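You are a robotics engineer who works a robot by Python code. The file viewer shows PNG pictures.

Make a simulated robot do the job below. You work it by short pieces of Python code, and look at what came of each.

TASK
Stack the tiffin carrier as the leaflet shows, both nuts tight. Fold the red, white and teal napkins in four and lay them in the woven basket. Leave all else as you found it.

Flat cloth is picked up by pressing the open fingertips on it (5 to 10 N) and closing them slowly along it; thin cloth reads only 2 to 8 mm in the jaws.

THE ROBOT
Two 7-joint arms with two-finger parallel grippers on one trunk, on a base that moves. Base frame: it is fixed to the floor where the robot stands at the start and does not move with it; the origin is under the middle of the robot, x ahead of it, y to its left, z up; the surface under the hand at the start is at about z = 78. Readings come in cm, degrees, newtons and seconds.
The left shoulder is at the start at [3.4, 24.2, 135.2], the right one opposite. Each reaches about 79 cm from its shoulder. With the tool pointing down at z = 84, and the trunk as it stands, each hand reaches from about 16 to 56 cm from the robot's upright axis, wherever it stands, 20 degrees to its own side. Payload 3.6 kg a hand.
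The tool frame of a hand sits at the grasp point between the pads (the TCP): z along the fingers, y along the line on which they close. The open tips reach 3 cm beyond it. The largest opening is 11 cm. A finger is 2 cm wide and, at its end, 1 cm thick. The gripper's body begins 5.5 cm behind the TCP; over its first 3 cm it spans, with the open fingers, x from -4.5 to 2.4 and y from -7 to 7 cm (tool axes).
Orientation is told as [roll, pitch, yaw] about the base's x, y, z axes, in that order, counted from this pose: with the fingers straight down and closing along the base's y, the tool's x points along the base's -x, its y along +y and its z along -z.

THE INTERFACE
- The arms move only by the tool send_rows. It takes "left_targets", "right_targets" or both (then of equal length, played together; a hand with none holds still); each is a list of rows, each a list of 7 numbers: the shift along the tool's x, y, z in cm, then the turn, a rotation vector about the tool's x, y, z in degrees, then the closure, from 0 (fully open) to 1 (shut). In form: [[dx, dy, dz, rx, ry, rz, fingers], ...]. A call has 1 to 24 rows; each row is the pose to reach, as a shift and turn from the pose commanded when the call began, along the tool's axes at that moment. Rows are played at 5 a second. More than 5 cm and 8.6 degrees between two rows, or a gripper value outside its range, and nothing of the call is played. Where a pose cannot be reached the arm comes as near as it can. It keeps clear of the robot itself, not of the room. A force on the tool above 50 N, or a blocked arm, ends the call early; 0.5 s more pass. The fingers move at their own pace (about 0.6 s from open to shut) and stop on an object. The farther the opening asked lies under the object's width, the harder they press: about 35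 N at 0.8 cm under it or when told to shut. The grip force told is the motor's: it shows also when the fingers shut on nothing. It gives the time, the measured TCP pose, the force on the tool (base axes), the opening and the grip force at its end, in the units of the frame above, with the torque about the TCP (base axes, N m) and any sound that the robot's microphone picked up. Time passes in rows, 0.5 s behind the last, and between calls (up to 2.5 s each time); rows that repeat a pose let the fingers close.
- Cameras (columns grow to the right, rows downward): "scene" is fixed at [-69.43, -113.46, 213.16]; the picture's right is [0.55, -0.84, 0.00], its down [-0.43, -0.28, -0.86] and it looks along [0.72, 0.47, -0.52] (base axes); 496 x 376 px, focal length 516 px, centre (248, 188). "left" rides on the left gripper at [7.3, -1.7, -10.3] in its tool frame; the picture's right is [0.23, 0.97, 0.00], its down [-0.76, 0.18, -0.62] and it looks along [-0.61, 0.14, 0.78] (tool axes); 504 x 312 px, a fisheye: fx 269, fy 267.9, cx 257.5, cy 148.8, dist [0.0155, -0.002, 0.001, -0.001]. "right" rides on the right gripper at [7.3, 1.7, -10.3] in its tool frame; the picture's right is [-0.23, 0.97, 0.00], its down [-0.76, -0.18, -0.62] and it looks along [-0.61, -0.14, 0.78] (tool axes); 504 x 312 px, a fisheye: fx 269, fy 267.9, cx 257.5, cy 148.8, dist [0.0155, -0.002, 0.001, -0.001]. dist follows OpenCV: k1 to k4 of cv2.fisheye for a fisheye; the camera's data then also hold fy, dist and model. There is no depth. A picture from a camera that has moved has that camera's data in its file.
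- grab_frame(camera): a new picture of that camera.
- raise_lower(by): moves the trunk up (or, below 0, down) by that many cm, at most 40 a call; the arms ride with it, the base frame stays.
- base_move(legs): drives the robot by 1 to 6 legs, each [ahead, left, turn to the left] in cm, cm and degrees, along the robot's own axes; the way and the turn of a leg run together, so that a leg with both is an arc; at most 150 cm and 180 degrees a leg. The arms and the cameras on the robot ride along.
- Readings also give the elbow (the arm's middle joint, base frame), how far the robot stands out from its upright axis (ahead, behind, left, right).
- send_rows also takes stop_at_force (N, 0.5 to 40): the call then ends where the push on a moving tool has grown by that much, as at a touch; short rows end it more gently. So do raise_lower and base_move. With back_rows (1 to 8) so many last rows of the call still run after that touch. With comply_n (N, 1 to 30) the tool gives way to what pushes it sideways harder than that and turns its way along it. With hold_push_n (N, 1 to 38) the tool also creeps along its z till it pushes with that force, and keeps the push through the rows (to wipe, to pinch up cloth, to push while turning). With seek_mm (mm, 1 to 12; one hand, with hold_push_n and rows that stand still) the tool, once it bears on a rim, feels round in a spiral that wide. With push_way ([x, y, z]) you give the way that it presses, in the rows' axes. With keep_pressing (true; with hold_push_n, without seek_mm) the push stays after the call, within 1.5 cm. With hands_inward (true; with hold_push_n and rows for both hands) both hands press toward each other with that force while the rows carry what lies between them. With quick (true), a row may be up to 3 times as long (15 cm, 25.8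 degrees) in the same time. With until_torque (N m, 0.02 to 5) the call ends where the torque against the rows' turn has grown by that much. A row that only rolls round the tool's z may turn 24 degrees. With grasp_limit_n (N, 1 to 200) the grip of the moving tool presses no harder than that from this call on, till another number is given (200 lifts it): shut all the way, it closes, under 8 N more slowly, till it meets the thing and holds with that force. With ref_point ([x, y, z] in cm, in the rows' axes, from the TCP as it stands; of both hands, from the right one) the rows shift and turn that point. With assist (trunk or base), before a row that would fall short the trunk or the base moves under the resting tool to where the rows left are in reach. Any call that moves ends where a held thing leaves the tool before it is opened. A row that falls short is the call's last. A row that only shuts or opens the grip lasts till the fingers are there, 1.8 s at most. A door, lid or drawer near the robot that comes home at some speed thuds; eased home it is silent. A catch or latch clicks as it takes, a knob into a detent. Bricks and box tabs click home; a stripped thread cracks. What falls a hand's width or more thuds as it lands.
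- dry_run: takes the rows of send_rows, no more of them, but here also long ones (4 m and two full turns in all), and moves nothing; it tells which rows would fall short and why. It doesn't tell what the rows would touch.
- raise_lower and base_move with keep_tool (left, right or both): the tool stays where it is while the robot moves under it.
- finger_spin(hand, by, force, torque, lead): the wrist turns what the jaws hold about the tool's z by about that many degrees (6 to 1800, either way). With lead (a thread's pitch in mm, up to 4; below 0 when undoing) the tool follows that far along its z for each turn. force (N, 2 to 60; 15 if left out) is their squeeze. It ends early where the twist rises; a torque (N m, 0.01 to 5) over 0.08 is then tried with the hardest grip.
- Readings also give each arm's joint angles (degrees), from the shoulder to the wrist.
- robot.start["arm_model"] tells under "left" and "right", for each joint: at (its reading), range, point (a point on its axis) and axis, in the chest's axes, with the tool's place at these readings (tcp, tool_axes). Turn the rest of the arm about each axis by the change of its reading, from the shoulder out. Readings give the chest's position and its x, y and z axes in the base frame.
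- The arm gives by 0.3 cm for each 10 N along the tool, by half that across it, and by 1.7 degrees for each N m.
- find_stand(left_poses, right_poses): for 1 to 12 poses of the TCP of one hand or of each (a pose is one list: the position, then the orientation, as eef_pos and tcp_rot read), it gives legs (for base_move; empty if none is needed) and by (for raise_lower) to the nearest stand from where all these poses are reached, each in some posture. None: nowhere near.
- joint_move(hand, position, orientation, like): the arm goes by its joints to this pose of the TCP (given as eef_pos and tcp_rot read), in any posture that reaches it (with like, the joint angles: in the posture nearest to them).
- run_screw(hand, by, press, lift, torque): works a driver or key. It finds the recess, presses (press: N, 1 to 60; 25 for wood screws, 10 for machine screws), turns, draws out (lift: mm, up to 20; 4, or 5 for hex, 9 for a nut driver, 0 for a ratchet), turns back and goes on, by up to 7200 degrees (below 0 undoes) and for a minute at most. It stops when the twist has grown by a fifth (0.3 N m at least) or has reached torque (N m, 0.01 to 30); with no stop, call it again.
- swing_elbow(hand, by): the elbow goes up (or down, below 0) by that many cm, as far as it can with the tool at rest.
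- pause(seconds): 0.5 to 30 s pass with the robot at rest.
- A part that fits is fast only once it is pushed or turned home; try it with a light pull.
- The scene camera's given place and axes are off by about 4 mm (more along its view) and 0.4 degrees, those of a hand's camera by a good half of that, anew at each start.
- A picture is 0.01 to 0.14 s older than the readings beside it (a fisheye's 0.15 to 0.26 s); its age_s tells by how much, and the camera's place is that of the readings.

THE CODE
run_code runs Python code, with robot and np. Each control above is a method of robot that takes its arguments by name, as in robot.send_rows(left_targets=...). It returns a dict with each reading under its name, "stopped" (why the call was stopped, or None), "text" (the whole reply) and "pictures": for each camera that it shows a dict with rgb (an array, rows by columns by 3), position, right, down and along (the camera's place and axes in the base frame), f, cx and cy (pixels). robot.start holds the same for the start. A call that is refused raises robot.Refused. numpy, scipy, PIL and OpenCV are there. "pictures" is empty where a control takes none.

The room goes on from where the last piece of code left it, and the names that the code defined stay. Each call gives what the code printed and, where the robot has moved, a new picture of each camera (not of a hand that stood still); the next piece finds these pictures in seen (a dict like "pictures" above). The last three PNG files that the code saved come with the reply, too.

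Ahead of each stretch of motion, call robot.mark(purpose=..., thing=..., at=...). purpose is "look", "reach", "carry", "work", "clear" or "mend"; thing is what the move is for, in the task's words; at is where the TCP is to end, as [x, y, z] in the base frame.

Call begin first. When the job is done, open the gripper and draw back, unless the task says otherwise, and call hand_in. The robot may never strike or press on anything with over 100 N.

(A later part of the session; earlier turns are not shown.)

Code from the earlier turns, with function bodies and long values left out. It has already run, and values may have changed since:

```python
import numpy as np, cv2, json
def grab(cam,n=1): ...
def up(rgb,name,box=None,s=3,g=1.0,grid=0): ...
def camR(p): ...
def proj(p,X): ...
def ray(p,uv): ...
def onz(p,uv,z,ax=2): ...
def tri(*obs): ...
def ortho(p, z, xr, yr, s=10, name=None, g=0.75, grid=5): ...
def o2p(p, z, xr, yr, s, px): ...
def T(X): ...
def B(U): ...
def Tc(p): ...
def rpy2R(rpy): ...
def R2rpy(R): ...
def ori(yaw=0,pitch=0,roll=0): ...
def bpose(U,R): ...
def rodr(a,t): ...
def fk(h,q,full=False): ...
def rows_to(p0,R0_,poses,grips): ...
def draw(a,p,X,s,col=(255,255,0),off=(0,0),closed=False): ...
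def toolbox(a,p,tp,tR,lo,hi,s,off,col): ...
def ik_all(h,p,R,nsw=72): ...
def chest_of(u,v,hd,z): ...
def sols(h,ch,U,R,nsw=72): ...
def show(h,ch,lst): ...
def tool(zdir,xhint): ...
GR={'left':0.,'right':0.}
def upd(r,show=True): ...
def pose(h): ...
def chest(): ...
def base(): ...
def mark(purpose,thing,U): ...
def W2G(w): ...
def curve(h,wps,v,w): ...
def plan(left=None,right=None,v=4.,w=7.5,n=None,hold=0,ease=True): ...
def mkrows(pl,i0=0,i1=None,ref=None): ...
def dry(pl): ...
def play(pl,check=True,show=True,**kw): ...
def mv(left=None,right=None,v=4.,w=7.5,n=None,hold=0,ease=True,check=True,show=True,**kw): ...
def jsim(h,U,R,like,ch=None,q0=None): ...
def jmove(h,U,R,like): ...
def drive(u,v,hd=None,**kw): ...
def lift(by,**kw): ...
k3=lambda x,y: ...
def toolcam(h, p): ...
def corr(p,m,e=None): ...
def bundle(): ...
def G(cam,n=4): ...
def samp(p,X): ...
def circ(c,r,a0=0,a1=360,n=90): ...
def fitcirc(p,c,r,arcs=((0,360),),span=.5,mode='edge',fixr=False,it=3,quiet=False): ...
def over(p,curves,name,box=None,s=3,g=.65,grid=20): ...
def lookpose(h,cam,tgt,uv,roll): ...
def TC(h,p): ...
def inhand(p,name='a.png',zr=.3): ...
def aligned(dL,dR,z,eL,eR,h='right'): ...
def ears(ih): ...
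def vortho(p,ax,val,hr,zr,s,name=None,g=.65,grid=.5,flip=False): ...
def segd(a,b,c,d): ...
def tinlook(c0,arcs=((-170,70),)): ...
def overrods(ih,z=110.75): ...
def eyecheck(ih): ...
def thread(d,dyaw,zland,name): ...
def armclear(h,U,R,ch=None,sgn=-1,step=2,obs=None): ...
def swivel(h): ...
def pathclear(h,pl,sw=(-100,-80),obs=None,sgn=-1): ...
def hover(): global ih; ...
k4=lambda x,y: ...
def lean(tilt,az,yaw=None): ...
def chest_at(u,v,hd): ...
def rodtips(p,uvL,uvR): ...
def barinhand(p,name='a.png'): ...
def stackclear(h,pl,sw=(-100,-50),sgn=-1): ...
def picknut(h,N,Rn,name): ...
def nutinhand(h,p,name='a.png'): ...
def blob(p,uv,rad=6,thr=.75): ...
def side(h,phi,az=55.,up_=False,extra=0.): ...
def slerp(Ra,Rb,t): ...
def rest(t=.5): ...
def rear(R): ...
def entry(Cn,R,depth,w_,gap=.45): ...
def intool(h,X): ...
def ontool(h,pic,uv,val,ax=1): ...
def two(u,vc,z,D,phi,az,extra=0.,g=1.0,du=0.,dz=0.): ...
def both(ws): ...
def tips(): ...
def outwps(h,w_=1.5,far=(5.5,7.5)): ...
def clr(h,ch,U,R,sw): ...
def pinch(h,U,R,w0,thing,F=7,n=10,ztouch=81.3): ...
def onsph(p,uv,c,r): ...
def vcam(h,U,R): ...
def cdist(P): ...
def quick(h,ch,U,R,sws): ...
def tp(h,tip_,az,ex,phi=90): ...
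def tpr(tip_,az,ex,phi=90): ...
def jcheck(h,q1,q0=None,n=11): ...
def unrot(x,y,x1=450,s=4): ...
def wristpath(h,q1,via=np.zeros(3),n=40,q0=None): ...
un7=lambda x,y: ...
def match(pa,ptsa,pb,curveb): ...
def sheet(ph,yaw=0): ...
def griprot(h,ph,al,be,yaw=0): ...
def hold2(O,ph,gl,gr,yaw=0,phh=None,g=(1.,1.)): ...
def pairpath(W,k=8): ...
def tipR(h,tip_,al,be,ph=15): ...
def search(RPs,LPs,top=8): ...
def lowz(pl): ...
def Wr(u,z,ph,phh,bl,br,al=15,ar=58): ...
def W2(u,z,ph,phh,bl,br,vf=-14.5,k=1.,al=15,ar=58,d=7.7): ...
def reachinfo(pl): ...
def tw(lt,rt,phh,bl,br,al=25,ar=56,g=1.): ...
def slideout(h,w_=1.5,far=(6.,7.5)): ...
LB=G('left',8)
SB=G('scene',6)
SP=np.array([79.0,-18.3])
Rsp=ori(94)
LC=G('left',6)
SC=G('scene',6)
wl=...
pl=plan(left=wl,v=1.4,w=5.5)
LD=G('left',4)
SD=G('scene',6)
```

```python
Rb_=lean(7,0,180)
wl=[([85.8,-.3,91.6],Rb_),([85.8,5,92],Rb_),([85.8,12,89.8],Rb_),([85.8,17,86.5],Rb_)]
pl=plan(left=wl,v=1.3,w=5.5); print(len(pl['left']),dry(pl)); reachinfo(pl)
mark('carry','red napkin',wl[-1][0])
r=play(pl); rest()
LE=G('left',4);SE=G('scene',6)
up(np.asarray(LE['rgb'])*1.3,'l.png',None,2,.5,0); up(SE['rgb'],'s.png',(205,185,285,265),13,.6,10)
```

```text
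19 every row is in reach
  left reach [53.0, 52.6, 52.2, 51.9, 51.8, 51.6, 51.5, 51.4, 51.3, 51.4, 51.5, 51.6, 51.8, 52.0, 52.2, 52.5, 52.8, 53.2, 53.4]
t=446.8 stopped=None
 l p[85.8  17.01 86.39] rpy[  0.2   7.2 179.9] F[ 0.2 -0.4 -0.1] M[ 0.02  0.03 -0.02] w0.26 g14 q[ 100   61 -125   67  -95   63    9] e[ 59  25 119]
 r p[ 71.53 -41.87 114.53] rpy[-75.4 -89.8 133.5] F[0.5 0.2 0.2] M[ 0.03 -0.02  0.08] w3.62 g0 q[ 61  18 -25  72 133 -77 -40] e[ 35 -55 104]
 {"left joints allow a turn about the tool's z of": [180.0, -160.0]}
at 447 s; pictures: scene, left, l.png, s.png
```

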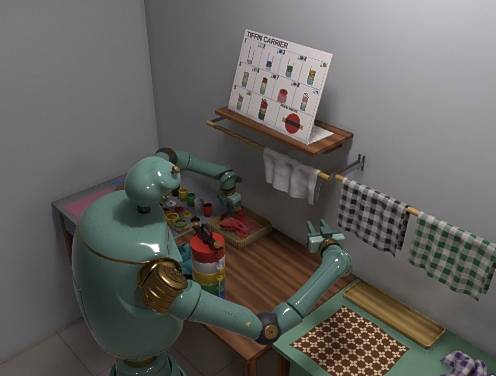

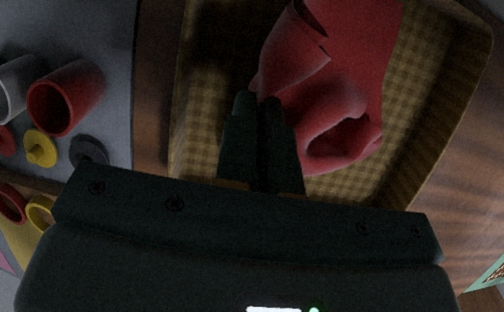

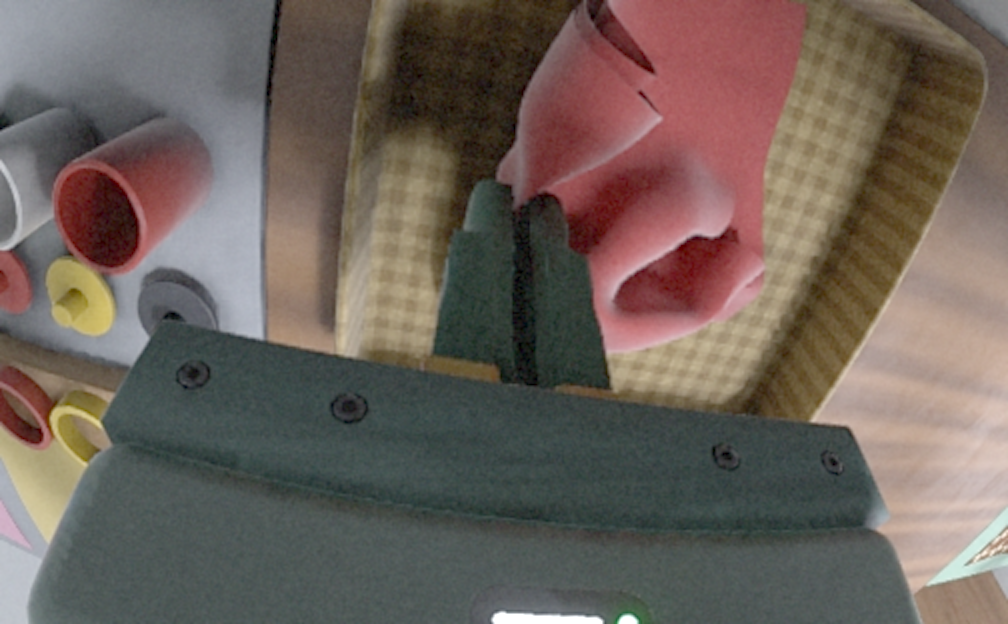

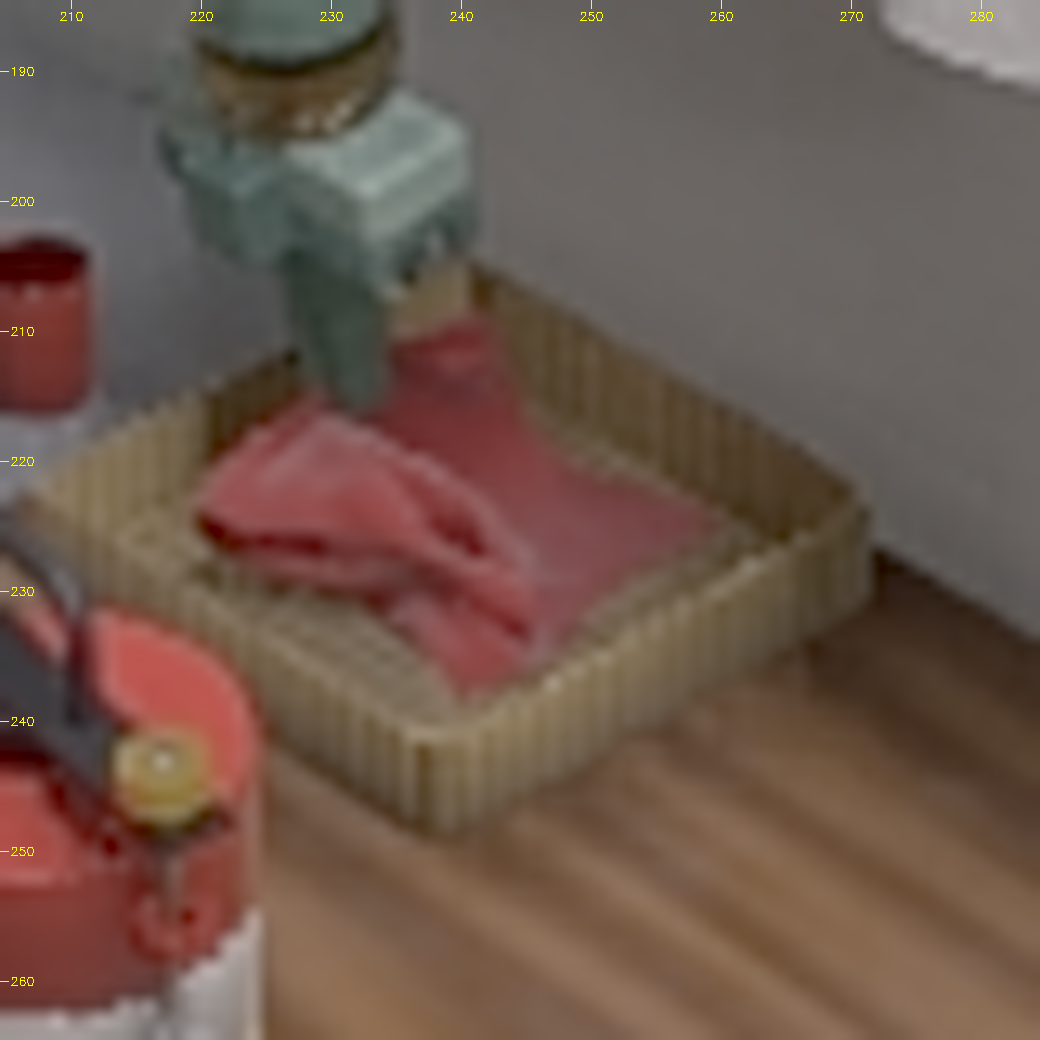

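```python
Rb2=rodr(np.array([1.,0,0]),np.radians(-14))@lean(5,0,180); print(Rb2[:,2])
tipE=np.array([86.1,18.0,80.3])
mark('carry','red napkin',tipE-3*Rb2[:,2])
r=mv(left=[(tipE-3*Rb2[:,2],Rb2)],v=.9,w=4,stop_at_force=4)
mark('clear','red napkin',[84,17,95])
p,R=pose('left')
r=mv(left=[(p+[0,-.1,.1],R,W2G(1.6))],n=2,hold=1,check=False,show=False)
r=mv(left=[(p+[0,.3,3],R,W2G(1.6)),([83,15,95],lean(5,0,180),W2G(3.5))],v=2.5); rest()
LF=G('left',8);SF=G('scene',8)
up(np.asarray(LF['rgb'])*1.3,'l.png',None,2,.5,0); up(SF['rgb'],'s.png',(205,185,285,265),13,.6,10); ortho(LF,79,(70,100),(-4,26),30,'r.png',.45,2)
```

```text
[ 0.09 -0.24 -0.97]
t=449.3 stopped=None
 l p[85.83 18.66 83.21] rpy[  14.2    4.9 -178.8] F[ 0.6 -0.3  0.1] M[ 0.03  0.07 -0.02] w0.26 g14 q[  86   61 -114   52  -73   63  -15] e[ 59  25 115]
 r p[ 71.51 -41.86 114.54] rpy[-74.8 -89.8 132.9] F[0.3 0.2 0.2] M[ 0.03 -0.02  0.08] w3.62 g0 q[ 61  18 -25  72 133 -77 -40] e[ 35 -55 104]
 {"left joints allow a turn about the tool's z of": [150.0, -190.0]}
t=451.9 stopped=None
 l p[83.   15.07 95.02] rpy[ -0.3   5.1 180. ] F[ 0.3 -0.  -0.1] M[ 0.    0.04 -0.01] w3.34 g0 q[ 114   68 -124   82 -107   81   12] e[ 57  28 122]
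 r p[ 71.54 -41.86 114.52] rpy[-79.  -89.9 137.1] F[0.4 0.4 0.2] M[ 0.02 -0.03  0.06] w3.62 g0 q[ 61  18 -25  72 133 -77 -40] e[ 35 -55 104]
 {"left joints allow a turn about the tool's z of": [180.0, -160.0]}
at 452 s; pictures: scene, left, l.png, s.png, r.png
```

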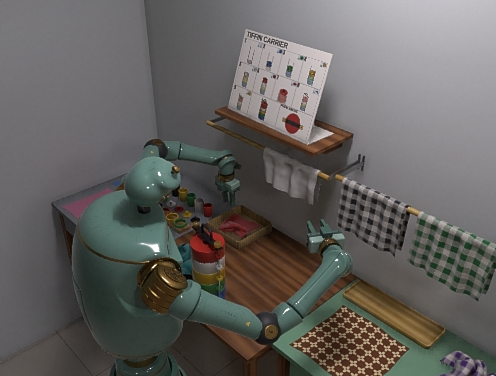

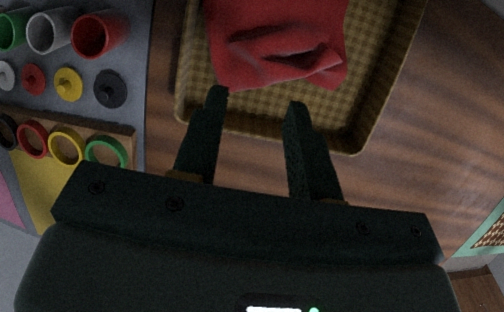

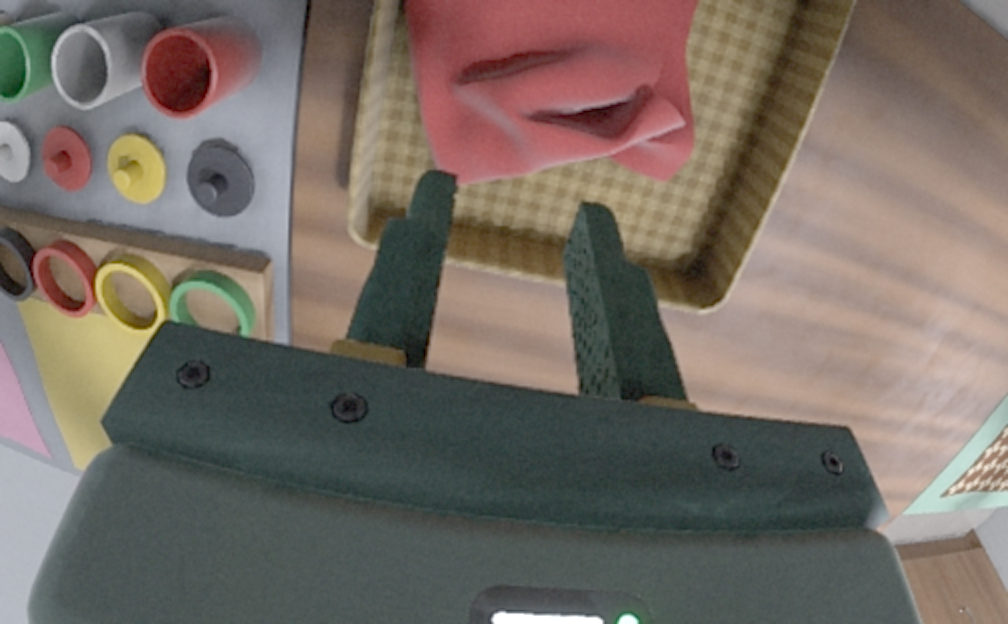

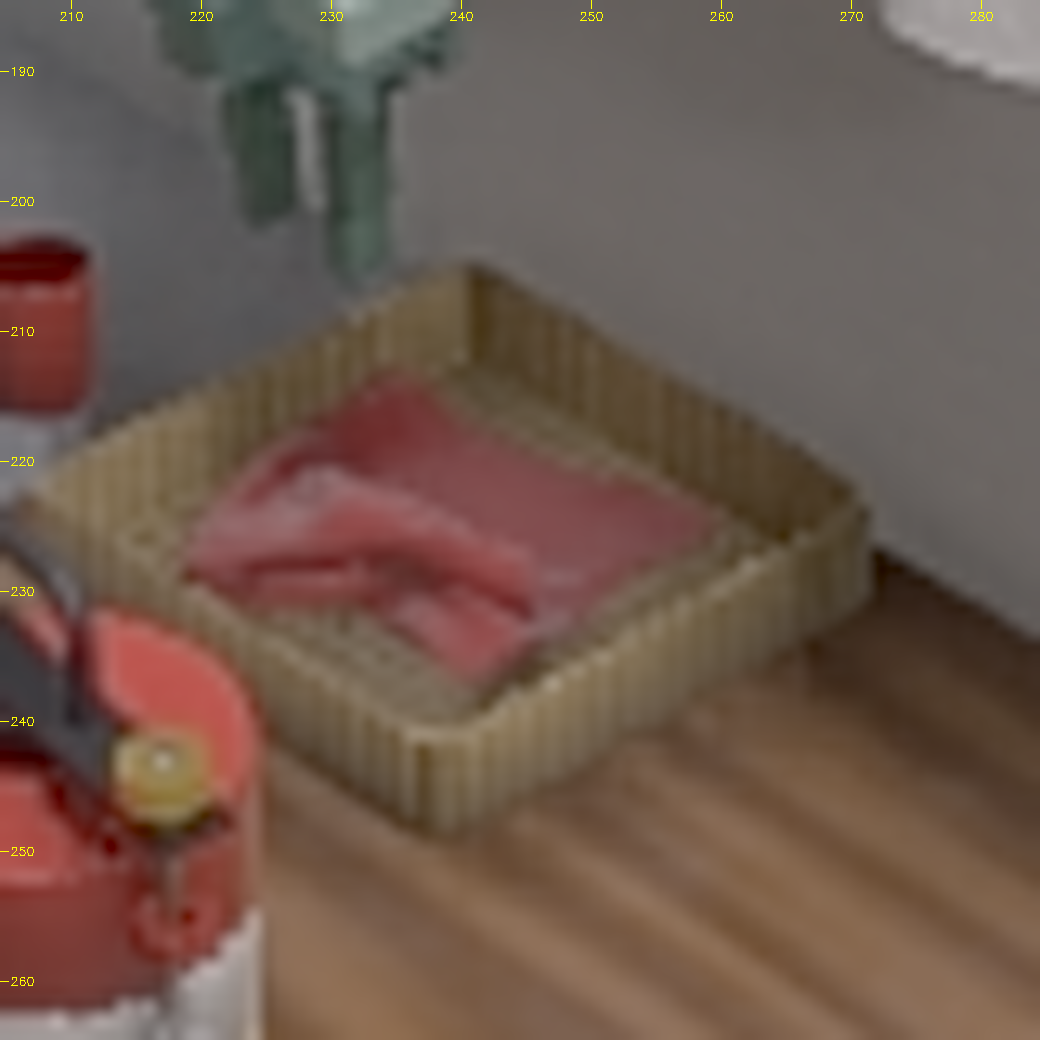

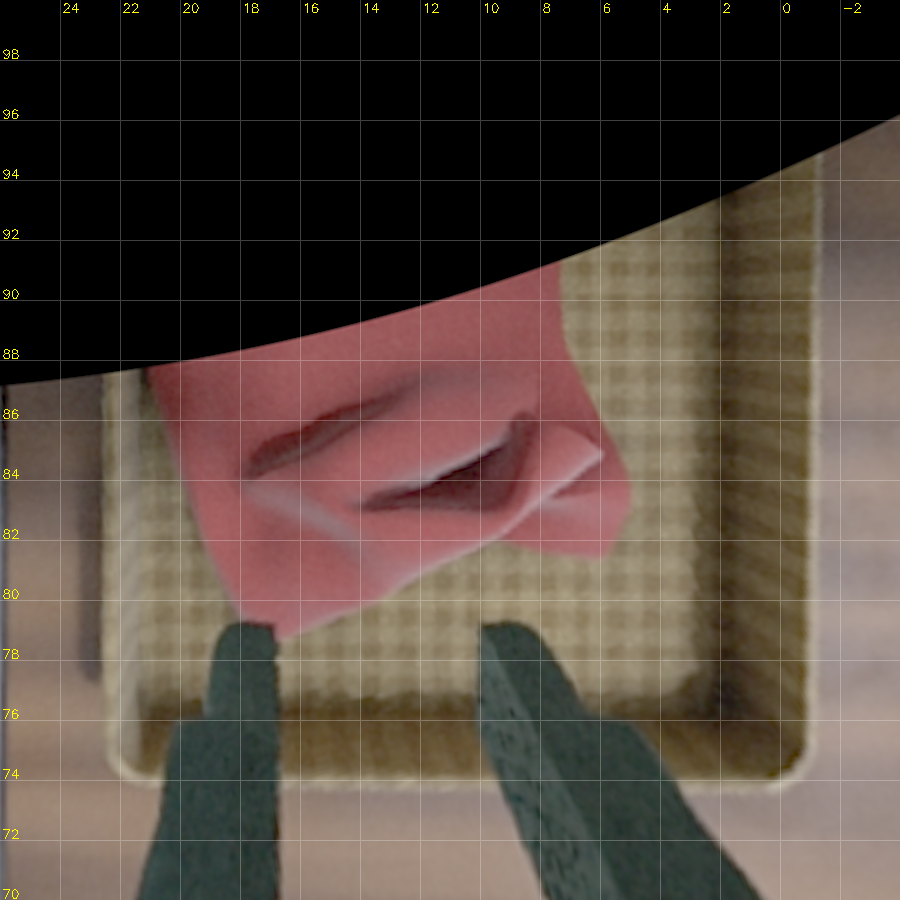

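```python
import inspect
S0=G('scene',8); L0=G('left',6); R0=G('right',6)
up(S0['rgb'],'s.png',(120,100,420,330),4,.75,20); up(L0['rgb'],'l.png',None,2.5,.7,20); up(R0['rgb'],'r.png',None,2.5,.7,20)
print(pose('left'),pose('right'),base(),chest())
```

```text
(array([83.03, 15.08, 95.03]), array([[ 1.  ,  0.  ,  0.09],
       [-0.  , -1.  ,  0.  ],
       [ 0.09, -0.  , -1.  ]])) (array([ 71.52, -41.87, 114.53]), array([[ 0.  , -0.85,  0.53],
       [-0.  ,  0.53,  0.85],
       [-1.  , -0.  , -0.  ]])) [ 17.12 -11.62 -23.1 ] (array([ 21.8 , -13.84, 120.13]), array([[ 0.91,  0.39,  0.12],
       [-0.38,  0.92, -0.05],
       [-0.14, -0.  ,  0.99]]))
at 452 s; pictures: s.png, l.png, r.png
```

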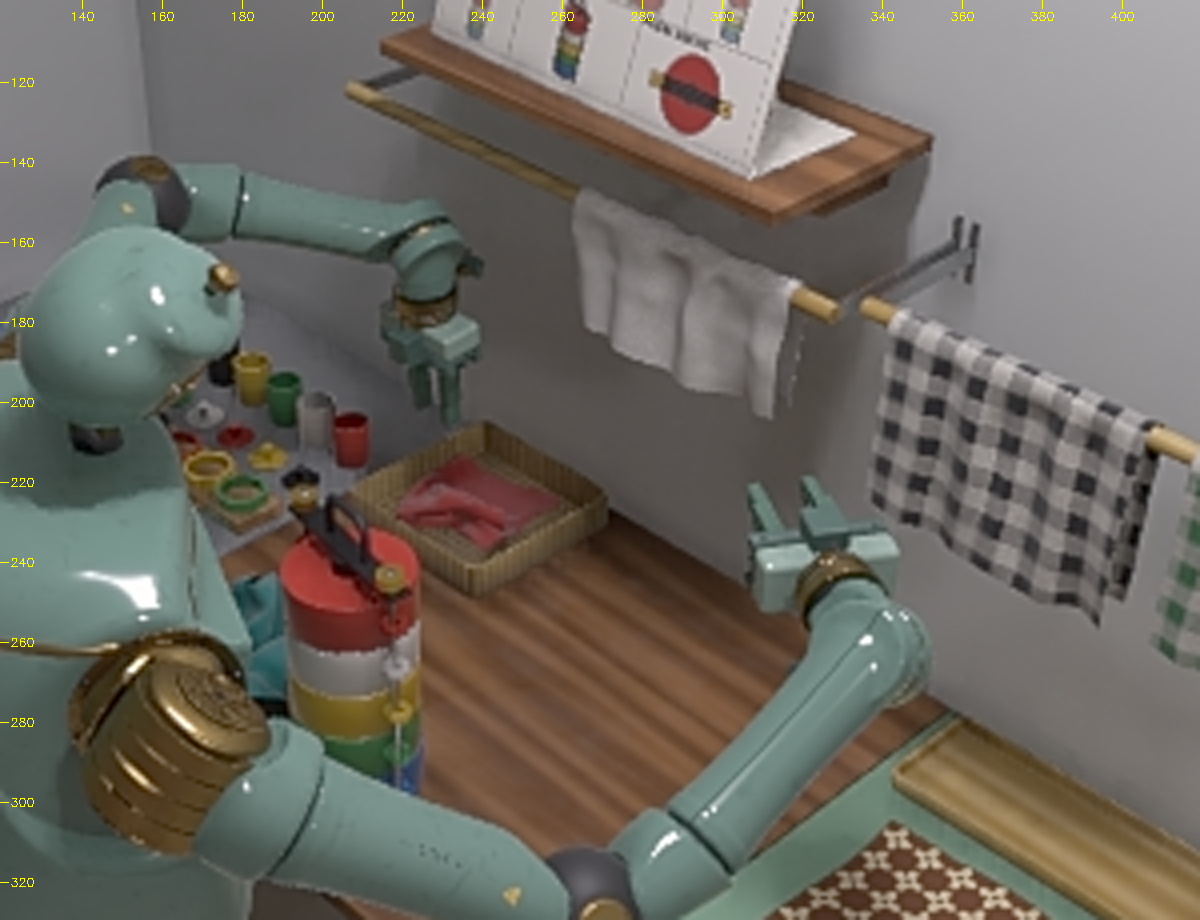

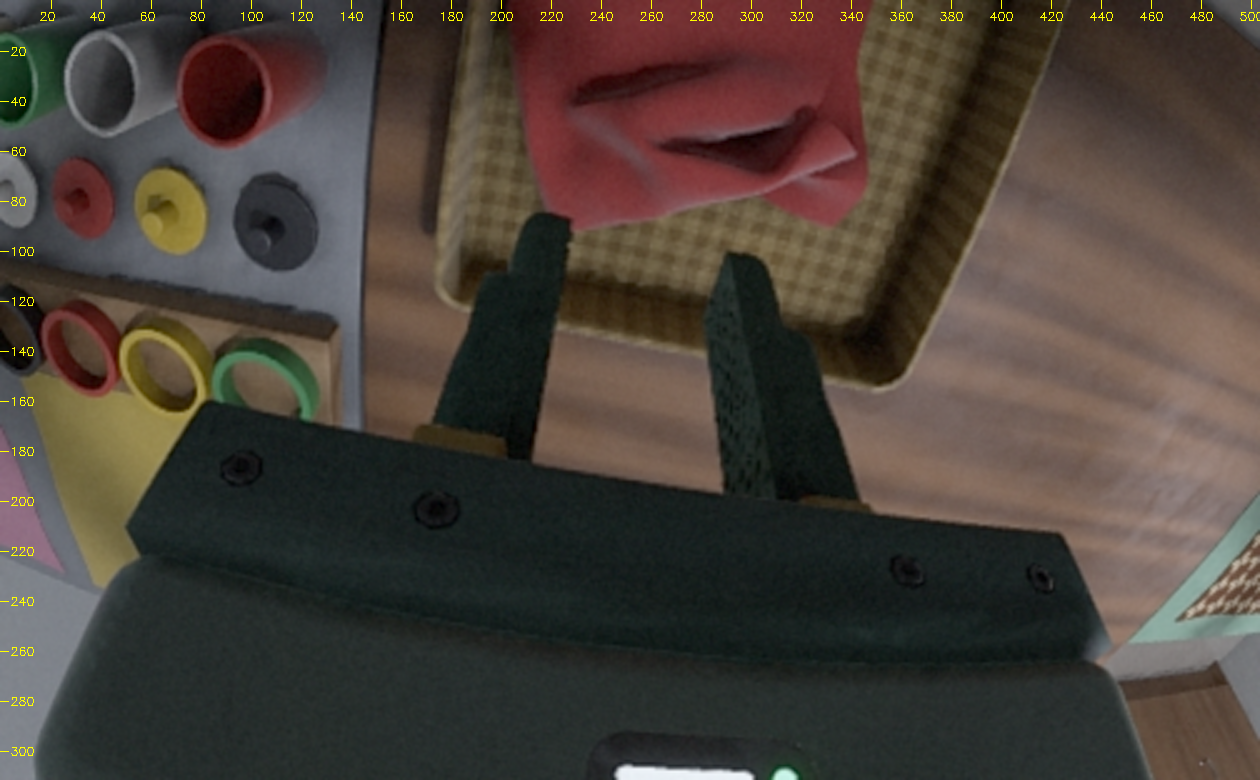

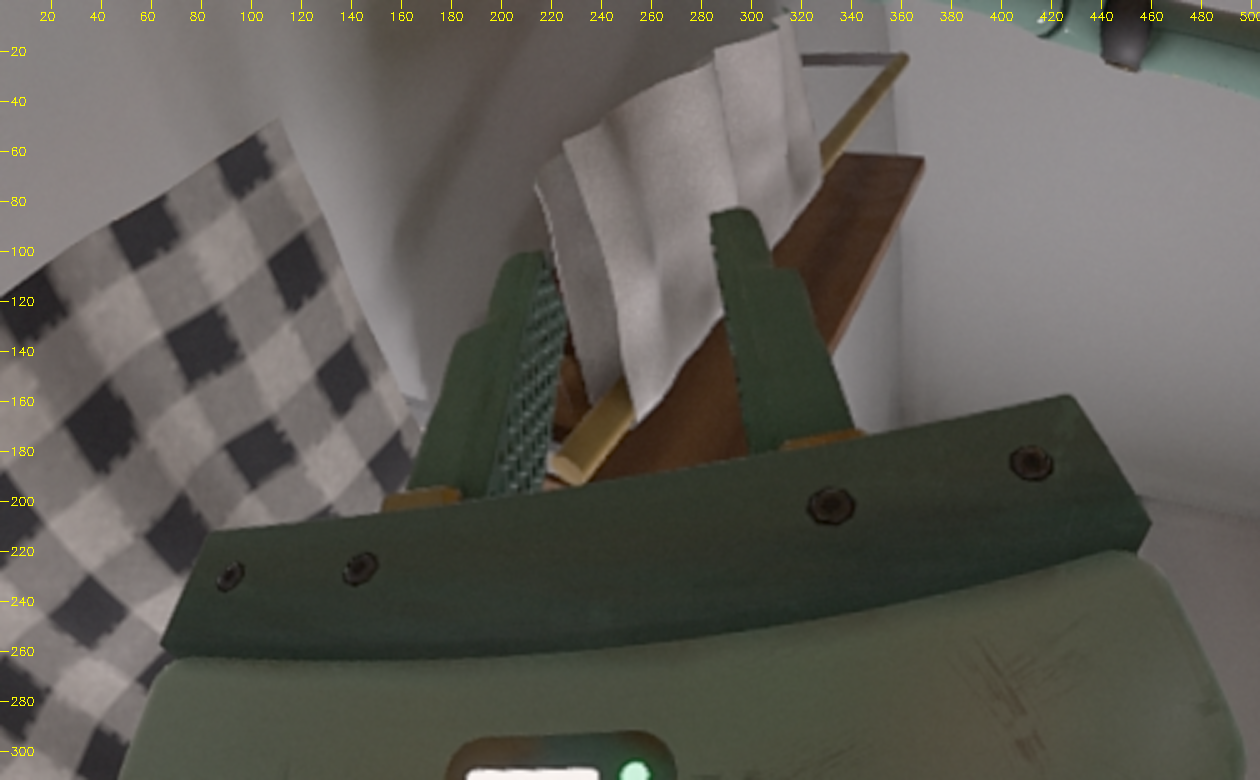

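```python
up(L0['rgb'],'l.png',(180,0,380,130),6,.6,10)
up(S0['rgb'],'s.png',(205,200,275,250),16,.6,5)
ortho(L0,(72,98),(-2,24),79.0,30,'o.png',.6,2) if True else None
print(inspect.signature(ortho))
```

```text
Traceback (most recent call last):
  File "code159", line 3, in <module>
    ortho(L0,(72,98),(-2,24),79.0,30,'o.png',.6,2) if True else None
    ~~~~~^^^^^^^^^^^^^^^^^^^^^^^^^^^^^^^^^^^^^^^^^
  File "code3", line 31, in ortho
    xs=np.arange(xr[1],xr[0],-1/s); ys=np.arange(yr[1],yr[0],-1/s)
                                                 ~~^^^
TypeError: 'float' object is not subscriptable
at 452 s; pictures: l.png, s.png
```

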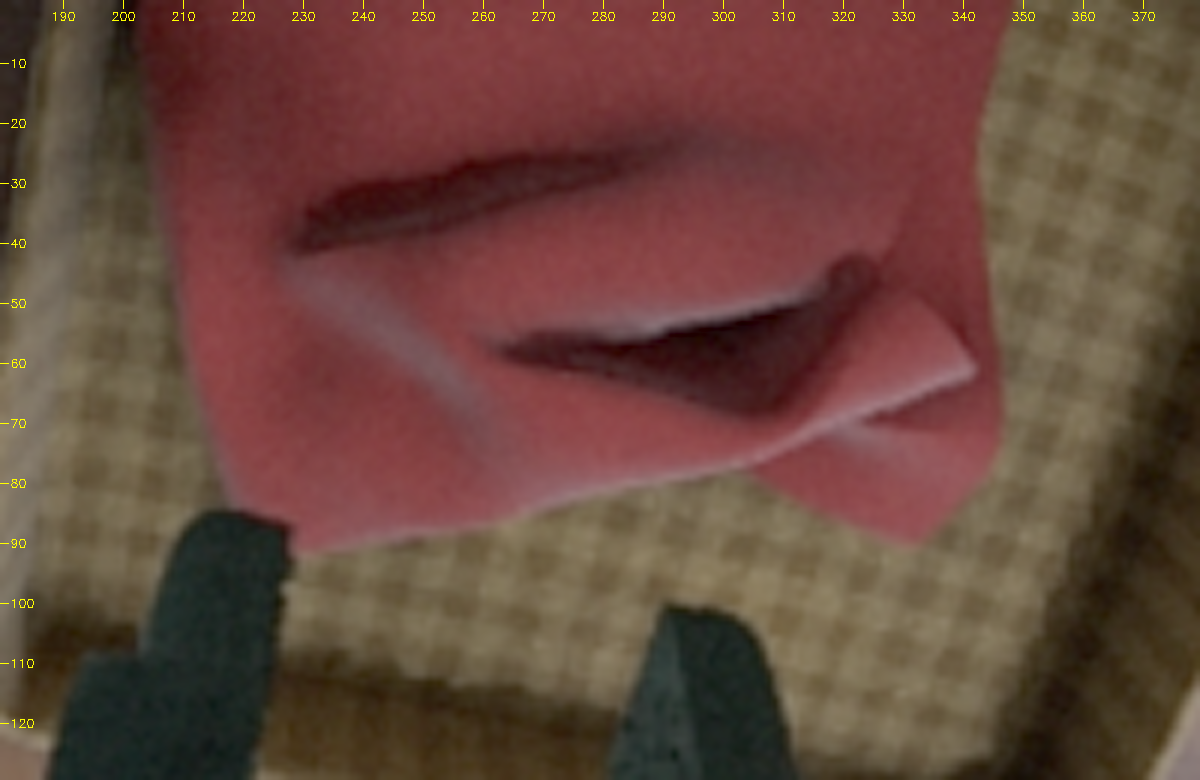

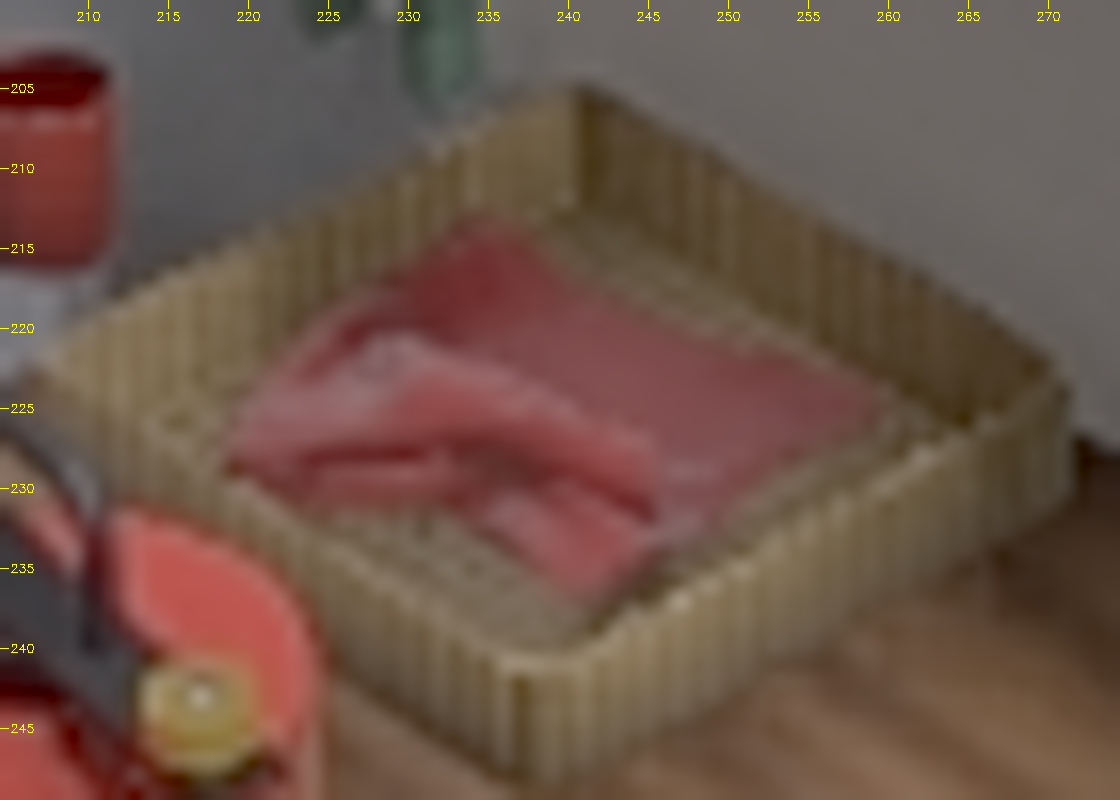

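```python
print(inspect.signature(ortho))
for n,a,b in [('top end',(342,61),(245,233)),('bot end',(333,90),(241,237)),('p1 left',(228,40),(228,221)),('p2 end',(322,44),(244,229)),('closed',(226,91),(219,229))]:
    print(n,tri((L0,a),(S0,b)))
match(L0,[(342,61),(330,66),(315,72),(300,77),(280,81),(260,85)],S0,[(219,229),(224,228),(230,227),(235,227),(239,229),(243,231),(245.5,233)])
print()
match(L0,[(322,43),(310,49),(295,51),(280,53),(265,55)],S0,[(226,222),(229,220.5),(233,222),(238,224),(242,227),(245,228.5)])
print()
match(L0,[(228,40),(240,38),(255,35),(270,31),(285,27)],S0,[(223,224),(226,222),(229,220.5),(233,222),(238,224),(242,227),(245,228.5)])
```

```text
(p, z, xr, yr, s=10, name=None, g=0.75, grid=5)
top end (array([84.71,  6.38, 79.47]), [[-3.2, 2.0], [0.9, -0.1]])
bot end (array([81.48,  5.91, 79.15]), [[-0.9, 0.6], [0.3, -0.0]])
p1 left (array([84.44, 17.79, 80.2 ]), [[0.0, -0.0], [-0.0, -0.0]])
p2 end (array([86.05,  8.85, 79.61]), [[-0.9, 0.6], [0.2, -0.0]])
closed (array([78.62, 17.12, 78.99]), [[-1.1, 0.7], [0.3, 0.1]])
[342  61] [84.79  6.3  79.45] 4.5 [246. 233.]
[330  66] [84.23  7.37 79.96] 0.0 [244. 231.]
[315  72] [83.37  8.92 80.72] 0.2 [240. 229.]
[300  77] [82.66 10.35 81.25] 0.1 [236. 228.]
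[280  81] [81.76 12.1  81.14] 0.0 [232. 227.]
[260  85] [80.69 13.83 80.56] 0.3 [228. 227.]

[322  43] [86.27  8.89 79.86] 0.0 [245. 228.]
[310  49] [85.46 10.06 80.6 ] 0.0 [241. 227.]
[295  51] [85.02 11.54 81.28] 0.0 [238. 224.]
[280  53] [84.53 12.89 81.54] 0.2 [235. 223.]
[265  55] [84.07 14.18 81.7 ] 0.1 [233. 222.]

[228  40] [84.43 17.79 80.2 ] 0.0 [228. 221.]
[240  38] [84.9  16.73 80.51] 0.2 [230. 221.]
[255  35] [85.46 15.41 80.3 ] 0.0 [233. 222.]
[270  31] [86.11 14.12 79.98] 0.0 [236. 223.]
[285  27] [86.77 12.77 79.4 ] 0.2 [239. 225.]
at 452 s; pictures: none, as the robot has not moved
```

```python
Rt=lean(5,0,120); P1=np.array([83.0,8.5,86.0])
pl=plan(left=[([83.2,11.5,91.5],lean(5,0,145),W2G(3.0)),(P1,Rt,W2G(2.6))])
print(dry(pl))
mark('mend','red napkin',P1); play(pl,check=False)
L1=G('left',6); up(L1['rgb'],'l.png',(150,0,400,170),5,.6,10)
```

```text
every row is in reach
t=454.9 stopped=None
 l p[83.01  8.46 85.99] rpy[ -4.2   2.7 119.9] F[ 0.2 -0.4  0. ] M[ 0.03  0.03 -0.01] w2.74 g0 q[ 100   56 -122   77 -103   66  -35] e[ 60  23 119]
 r p[ 71.52 -41.86 114.54] rpy[-74.8 -89.8 132.9] F[0.2 0.5 0.1] M[ 0.03 -0.02  0.05] w3.62 g0 q[ 61  18 -25  72 133 -77 -40] e[ 35 -55 104]
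 {"left joints allow a turn about the tool's z of": [130.0, -210.0]}
at 455 s; pictures: scene, left, l.png
```

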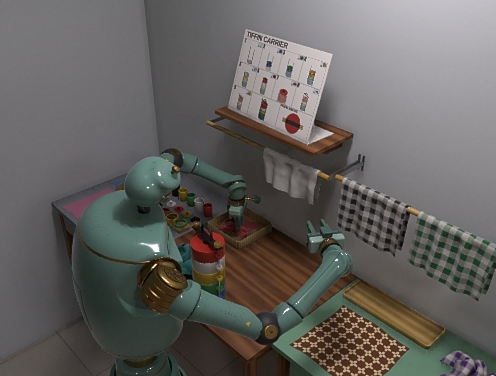

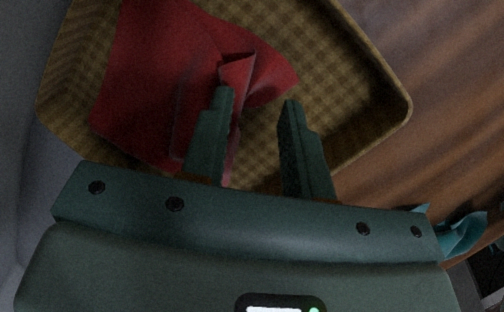

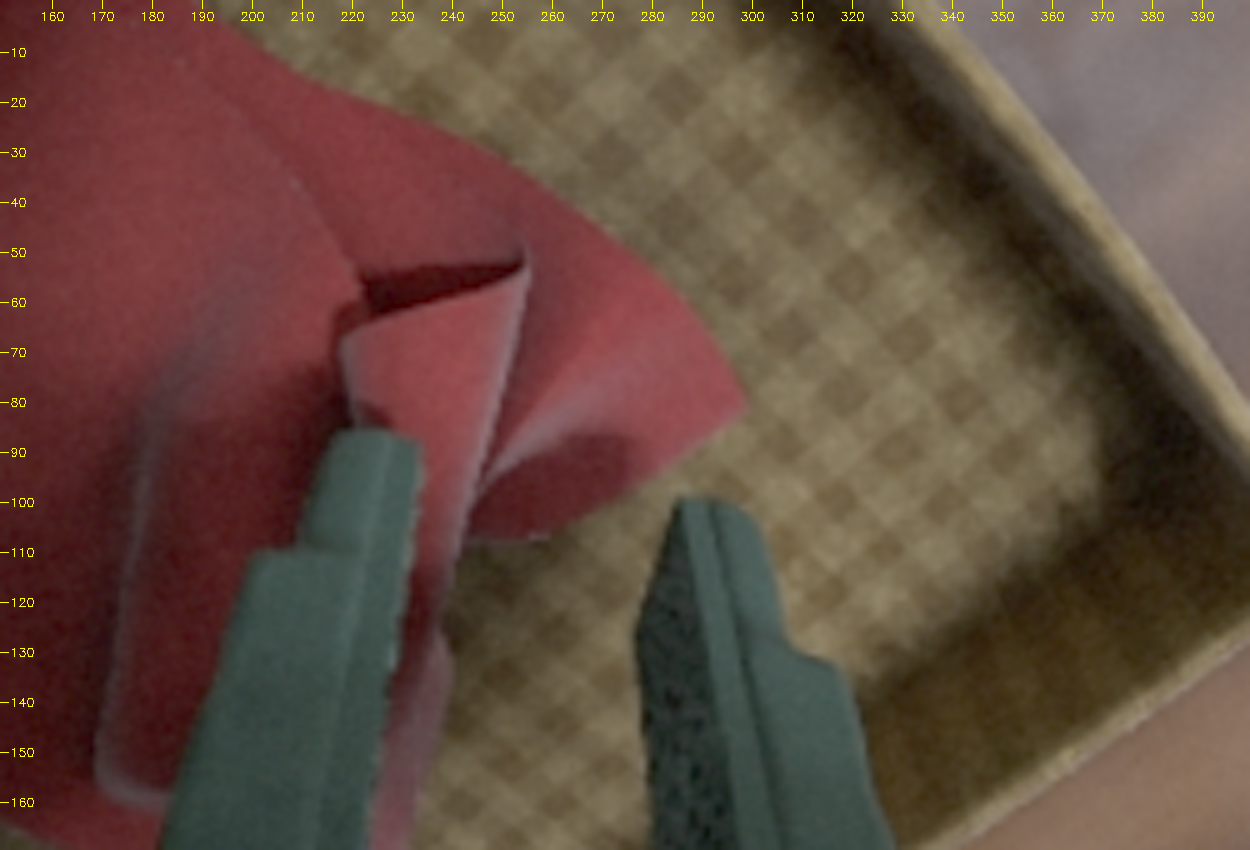

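```python
for n,a,b in [('top end',(342,61),(254,53)),('flap far',(328,48),(218,68)),('bot end',(333,90),(299,80))]:
    print(n,tri((L0,a),(L1,b)))
print('edge'); match(L0,[(330,66),(322,69),(315,72),(307,75),(300,77)],L1,[(254,53),(251,72),(247,92),(242,108),(238,126),(234,150)])
print('bot ridge'); match(L0,[(320,72),(328,74),(335,77)],L1,[(248,94),(258,85),(270,77),(280,70)])
print('bot edge'); match(L0,[(305,79),(315,84),(325,88)],L1,[(245,108),(258,107),(275,97),(299,80)])
print(tips())
```

```text
top end (array([85.23,  6.65, 80.78]), [[-0.0, 0.1], [-0.1, -0.1]])
flap far (array([86.19,  8.65, 81.41]), [[0.1, -0.3], [0.4, 0.4]])
bot end (array([81.78,  6.12, 79.88]), [[-0.0, 0.1], [-0.1, -0.1]])
edge
[330  66] [84.46  7.76 81.06] 0.0 [250.  75.]
[322  69] [83.99  8.5  81.25] 0.0 [248.  89.]
[315  72] [83.63  9.23 81.73] 0.0 [243. 104.]
[307  75] [83.22  9.96 82.  ] 0.0 [240. 117.]
[300  77] [82.87 10.55 82.05] 0.0 [238. 127.]
bot ridge
[320  72] [83.18  7.96 79.3 ] 0.0 [264.  81.]
[328  74] [83.58  7.63 80.89] 0.0 [262.  82.]
[335  77] [83.55  6.94 81.2 ] 0.0 [271.  77.]
bot edge
[305  79] [82.05  9.29 79.36] 0.0 [263. 104.]
[315  84] [81.71  7.99 79.12] 0.0 [279.  94.]
[325  88] [81.52  6.73 79.  ] 0.0 [294.  84.]
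{'left': array([83.27,  8.44, 83.  ]), 'right': array([ 73.1 , -39.31, 114.54])}
at 455 s; pictures: none, as the robot has not moved
```

```python
Pa=np.array([84.65,8.2,82.75])
mark('mend','red napkin',Pa)
mv(left=[([84.5,8.2,85.0],Rt,W2G(3.6)),(Pa,Rt,W2G(3.6))],v=1.5,check=False)
r=upd(robot.send_rows(left_targets=[[0,0,0,0,0,0,W2G(w_)] for w_ in (2.6,1.6,.8,0,0)],grasp_limit_n=30)); GR['left']=1.
L2=G('left',6); up(L2['rgb'],'l.png',(150,0,400,170),5,.6,10)
```

```text
t=456.1 stopped=None
 l p[84.64  8.16 82.76] rpy[ -4.6   2.4 119.8] F[ 0.3 -0.1  0. ] M[ 0.01  0.05 -0.01] w3.64 g0 q[  93   51 -120   68 -100   63  -38] e[ 61  20 117]
 r p[ 71.52 -41.87 114.54] rpy[-76.  -89.8 134.1] F[0.3 0.4 0. ] M[ 0.04 -0.03  0.05] w3.62 g0 q[ 61  18 -25  72 133 -77 -40] e[ 35 -55 104]
 {"left joints allow a turn about the tool's z of": [130.0, -210.0]}
t=458.7 stopped=None
 l p[84.63  8.18 82.77] rpy[ -4.5   2.2 119.8] F[0.6 0.  0.9] M[ 0.05  0.02 -0.02] w0.24 g36 q[  93   51 -120   68 -100   63  -38] e[ 61  20 117]
 r p[ 71.52 -41.87 114.53] rpy[-77.4 -89.8 135.5] F[ 0.   0.3 -0.2] M[ 0.06 -0.06  0.02] w3.62 g0 q[ 61  18 -25  72 133 -77 -40] e[ 35 -55 104]
 {"left joints allow a turn about the tool's z of": [130.0, -210.0]}
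at 459 s; pictures: scene, left, l.png
```

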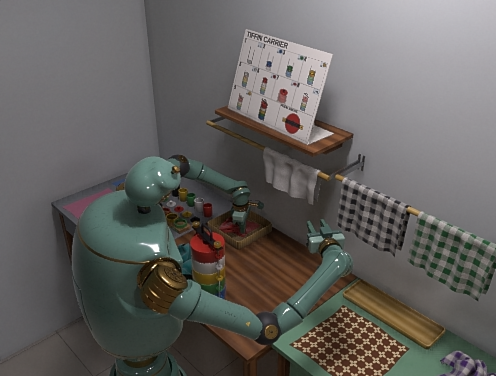

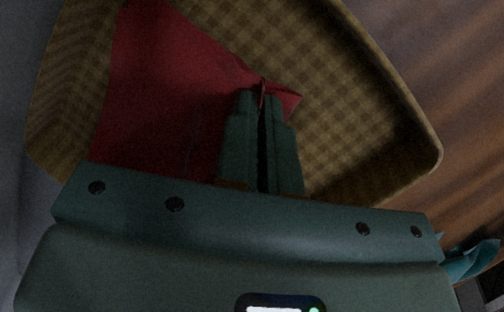

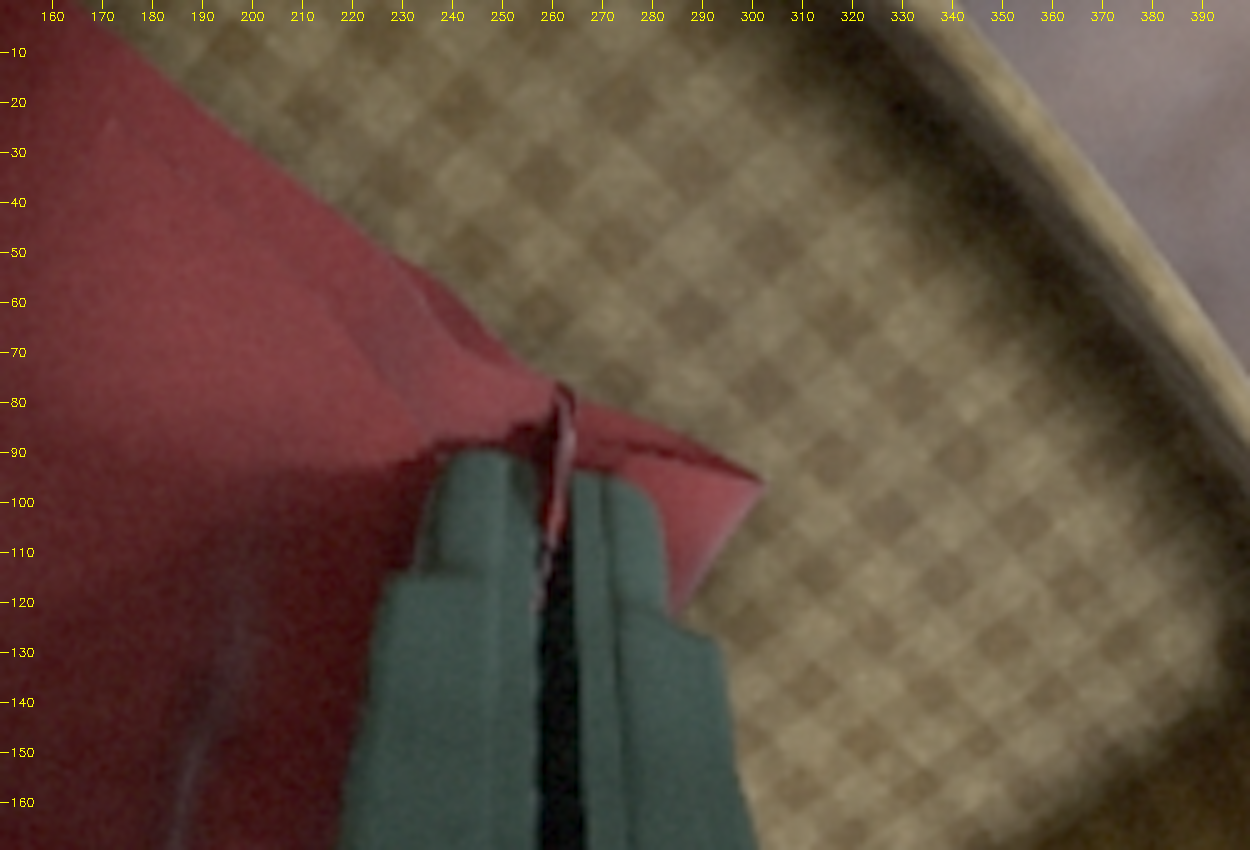

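```python
Pb=np.array([82.3,6.5,82.9])
mark('mend','red napkin',Pb)
mv(left=[([83.6,7.5,83.1],lean(5,0,113),1.),(Pb,lean(5,0,105),1.)],n=5,check=False)
L3=G('left',6); S3=G('scene',8); up(L3['rgb'],'l.png',(100,0,400,190),4,.6,10); up(S3['rgb'],'s.png',(205,200,275,250),16,.6,5)
```

```text
t=460.0 stopped=None
 l p[82.31  6.6  82.86] rpy[ -5.    1.4 105.3] F[0.5 0.1 0.2] M[0.03 0.04 0.02] w0.24 g35 q[  96   53 -124   76 -102   61  -44] e[ 61  21 118]
 r p[ 71.52 -41.86 114.53] rpy[-77.1 -89.8 135.3] F[ 0.2  0.3 -0.4] M[ 0.08 -0.07  0.06] w3.62 g0 q[ 61  18 -25  72 133 -77 -40] e[ 35 -55 104]
 {"left joints allow a turn about the tool's z of": [120.0, -220.0]}
at 460 s; pictures: scene, left, l.png, s.png
```

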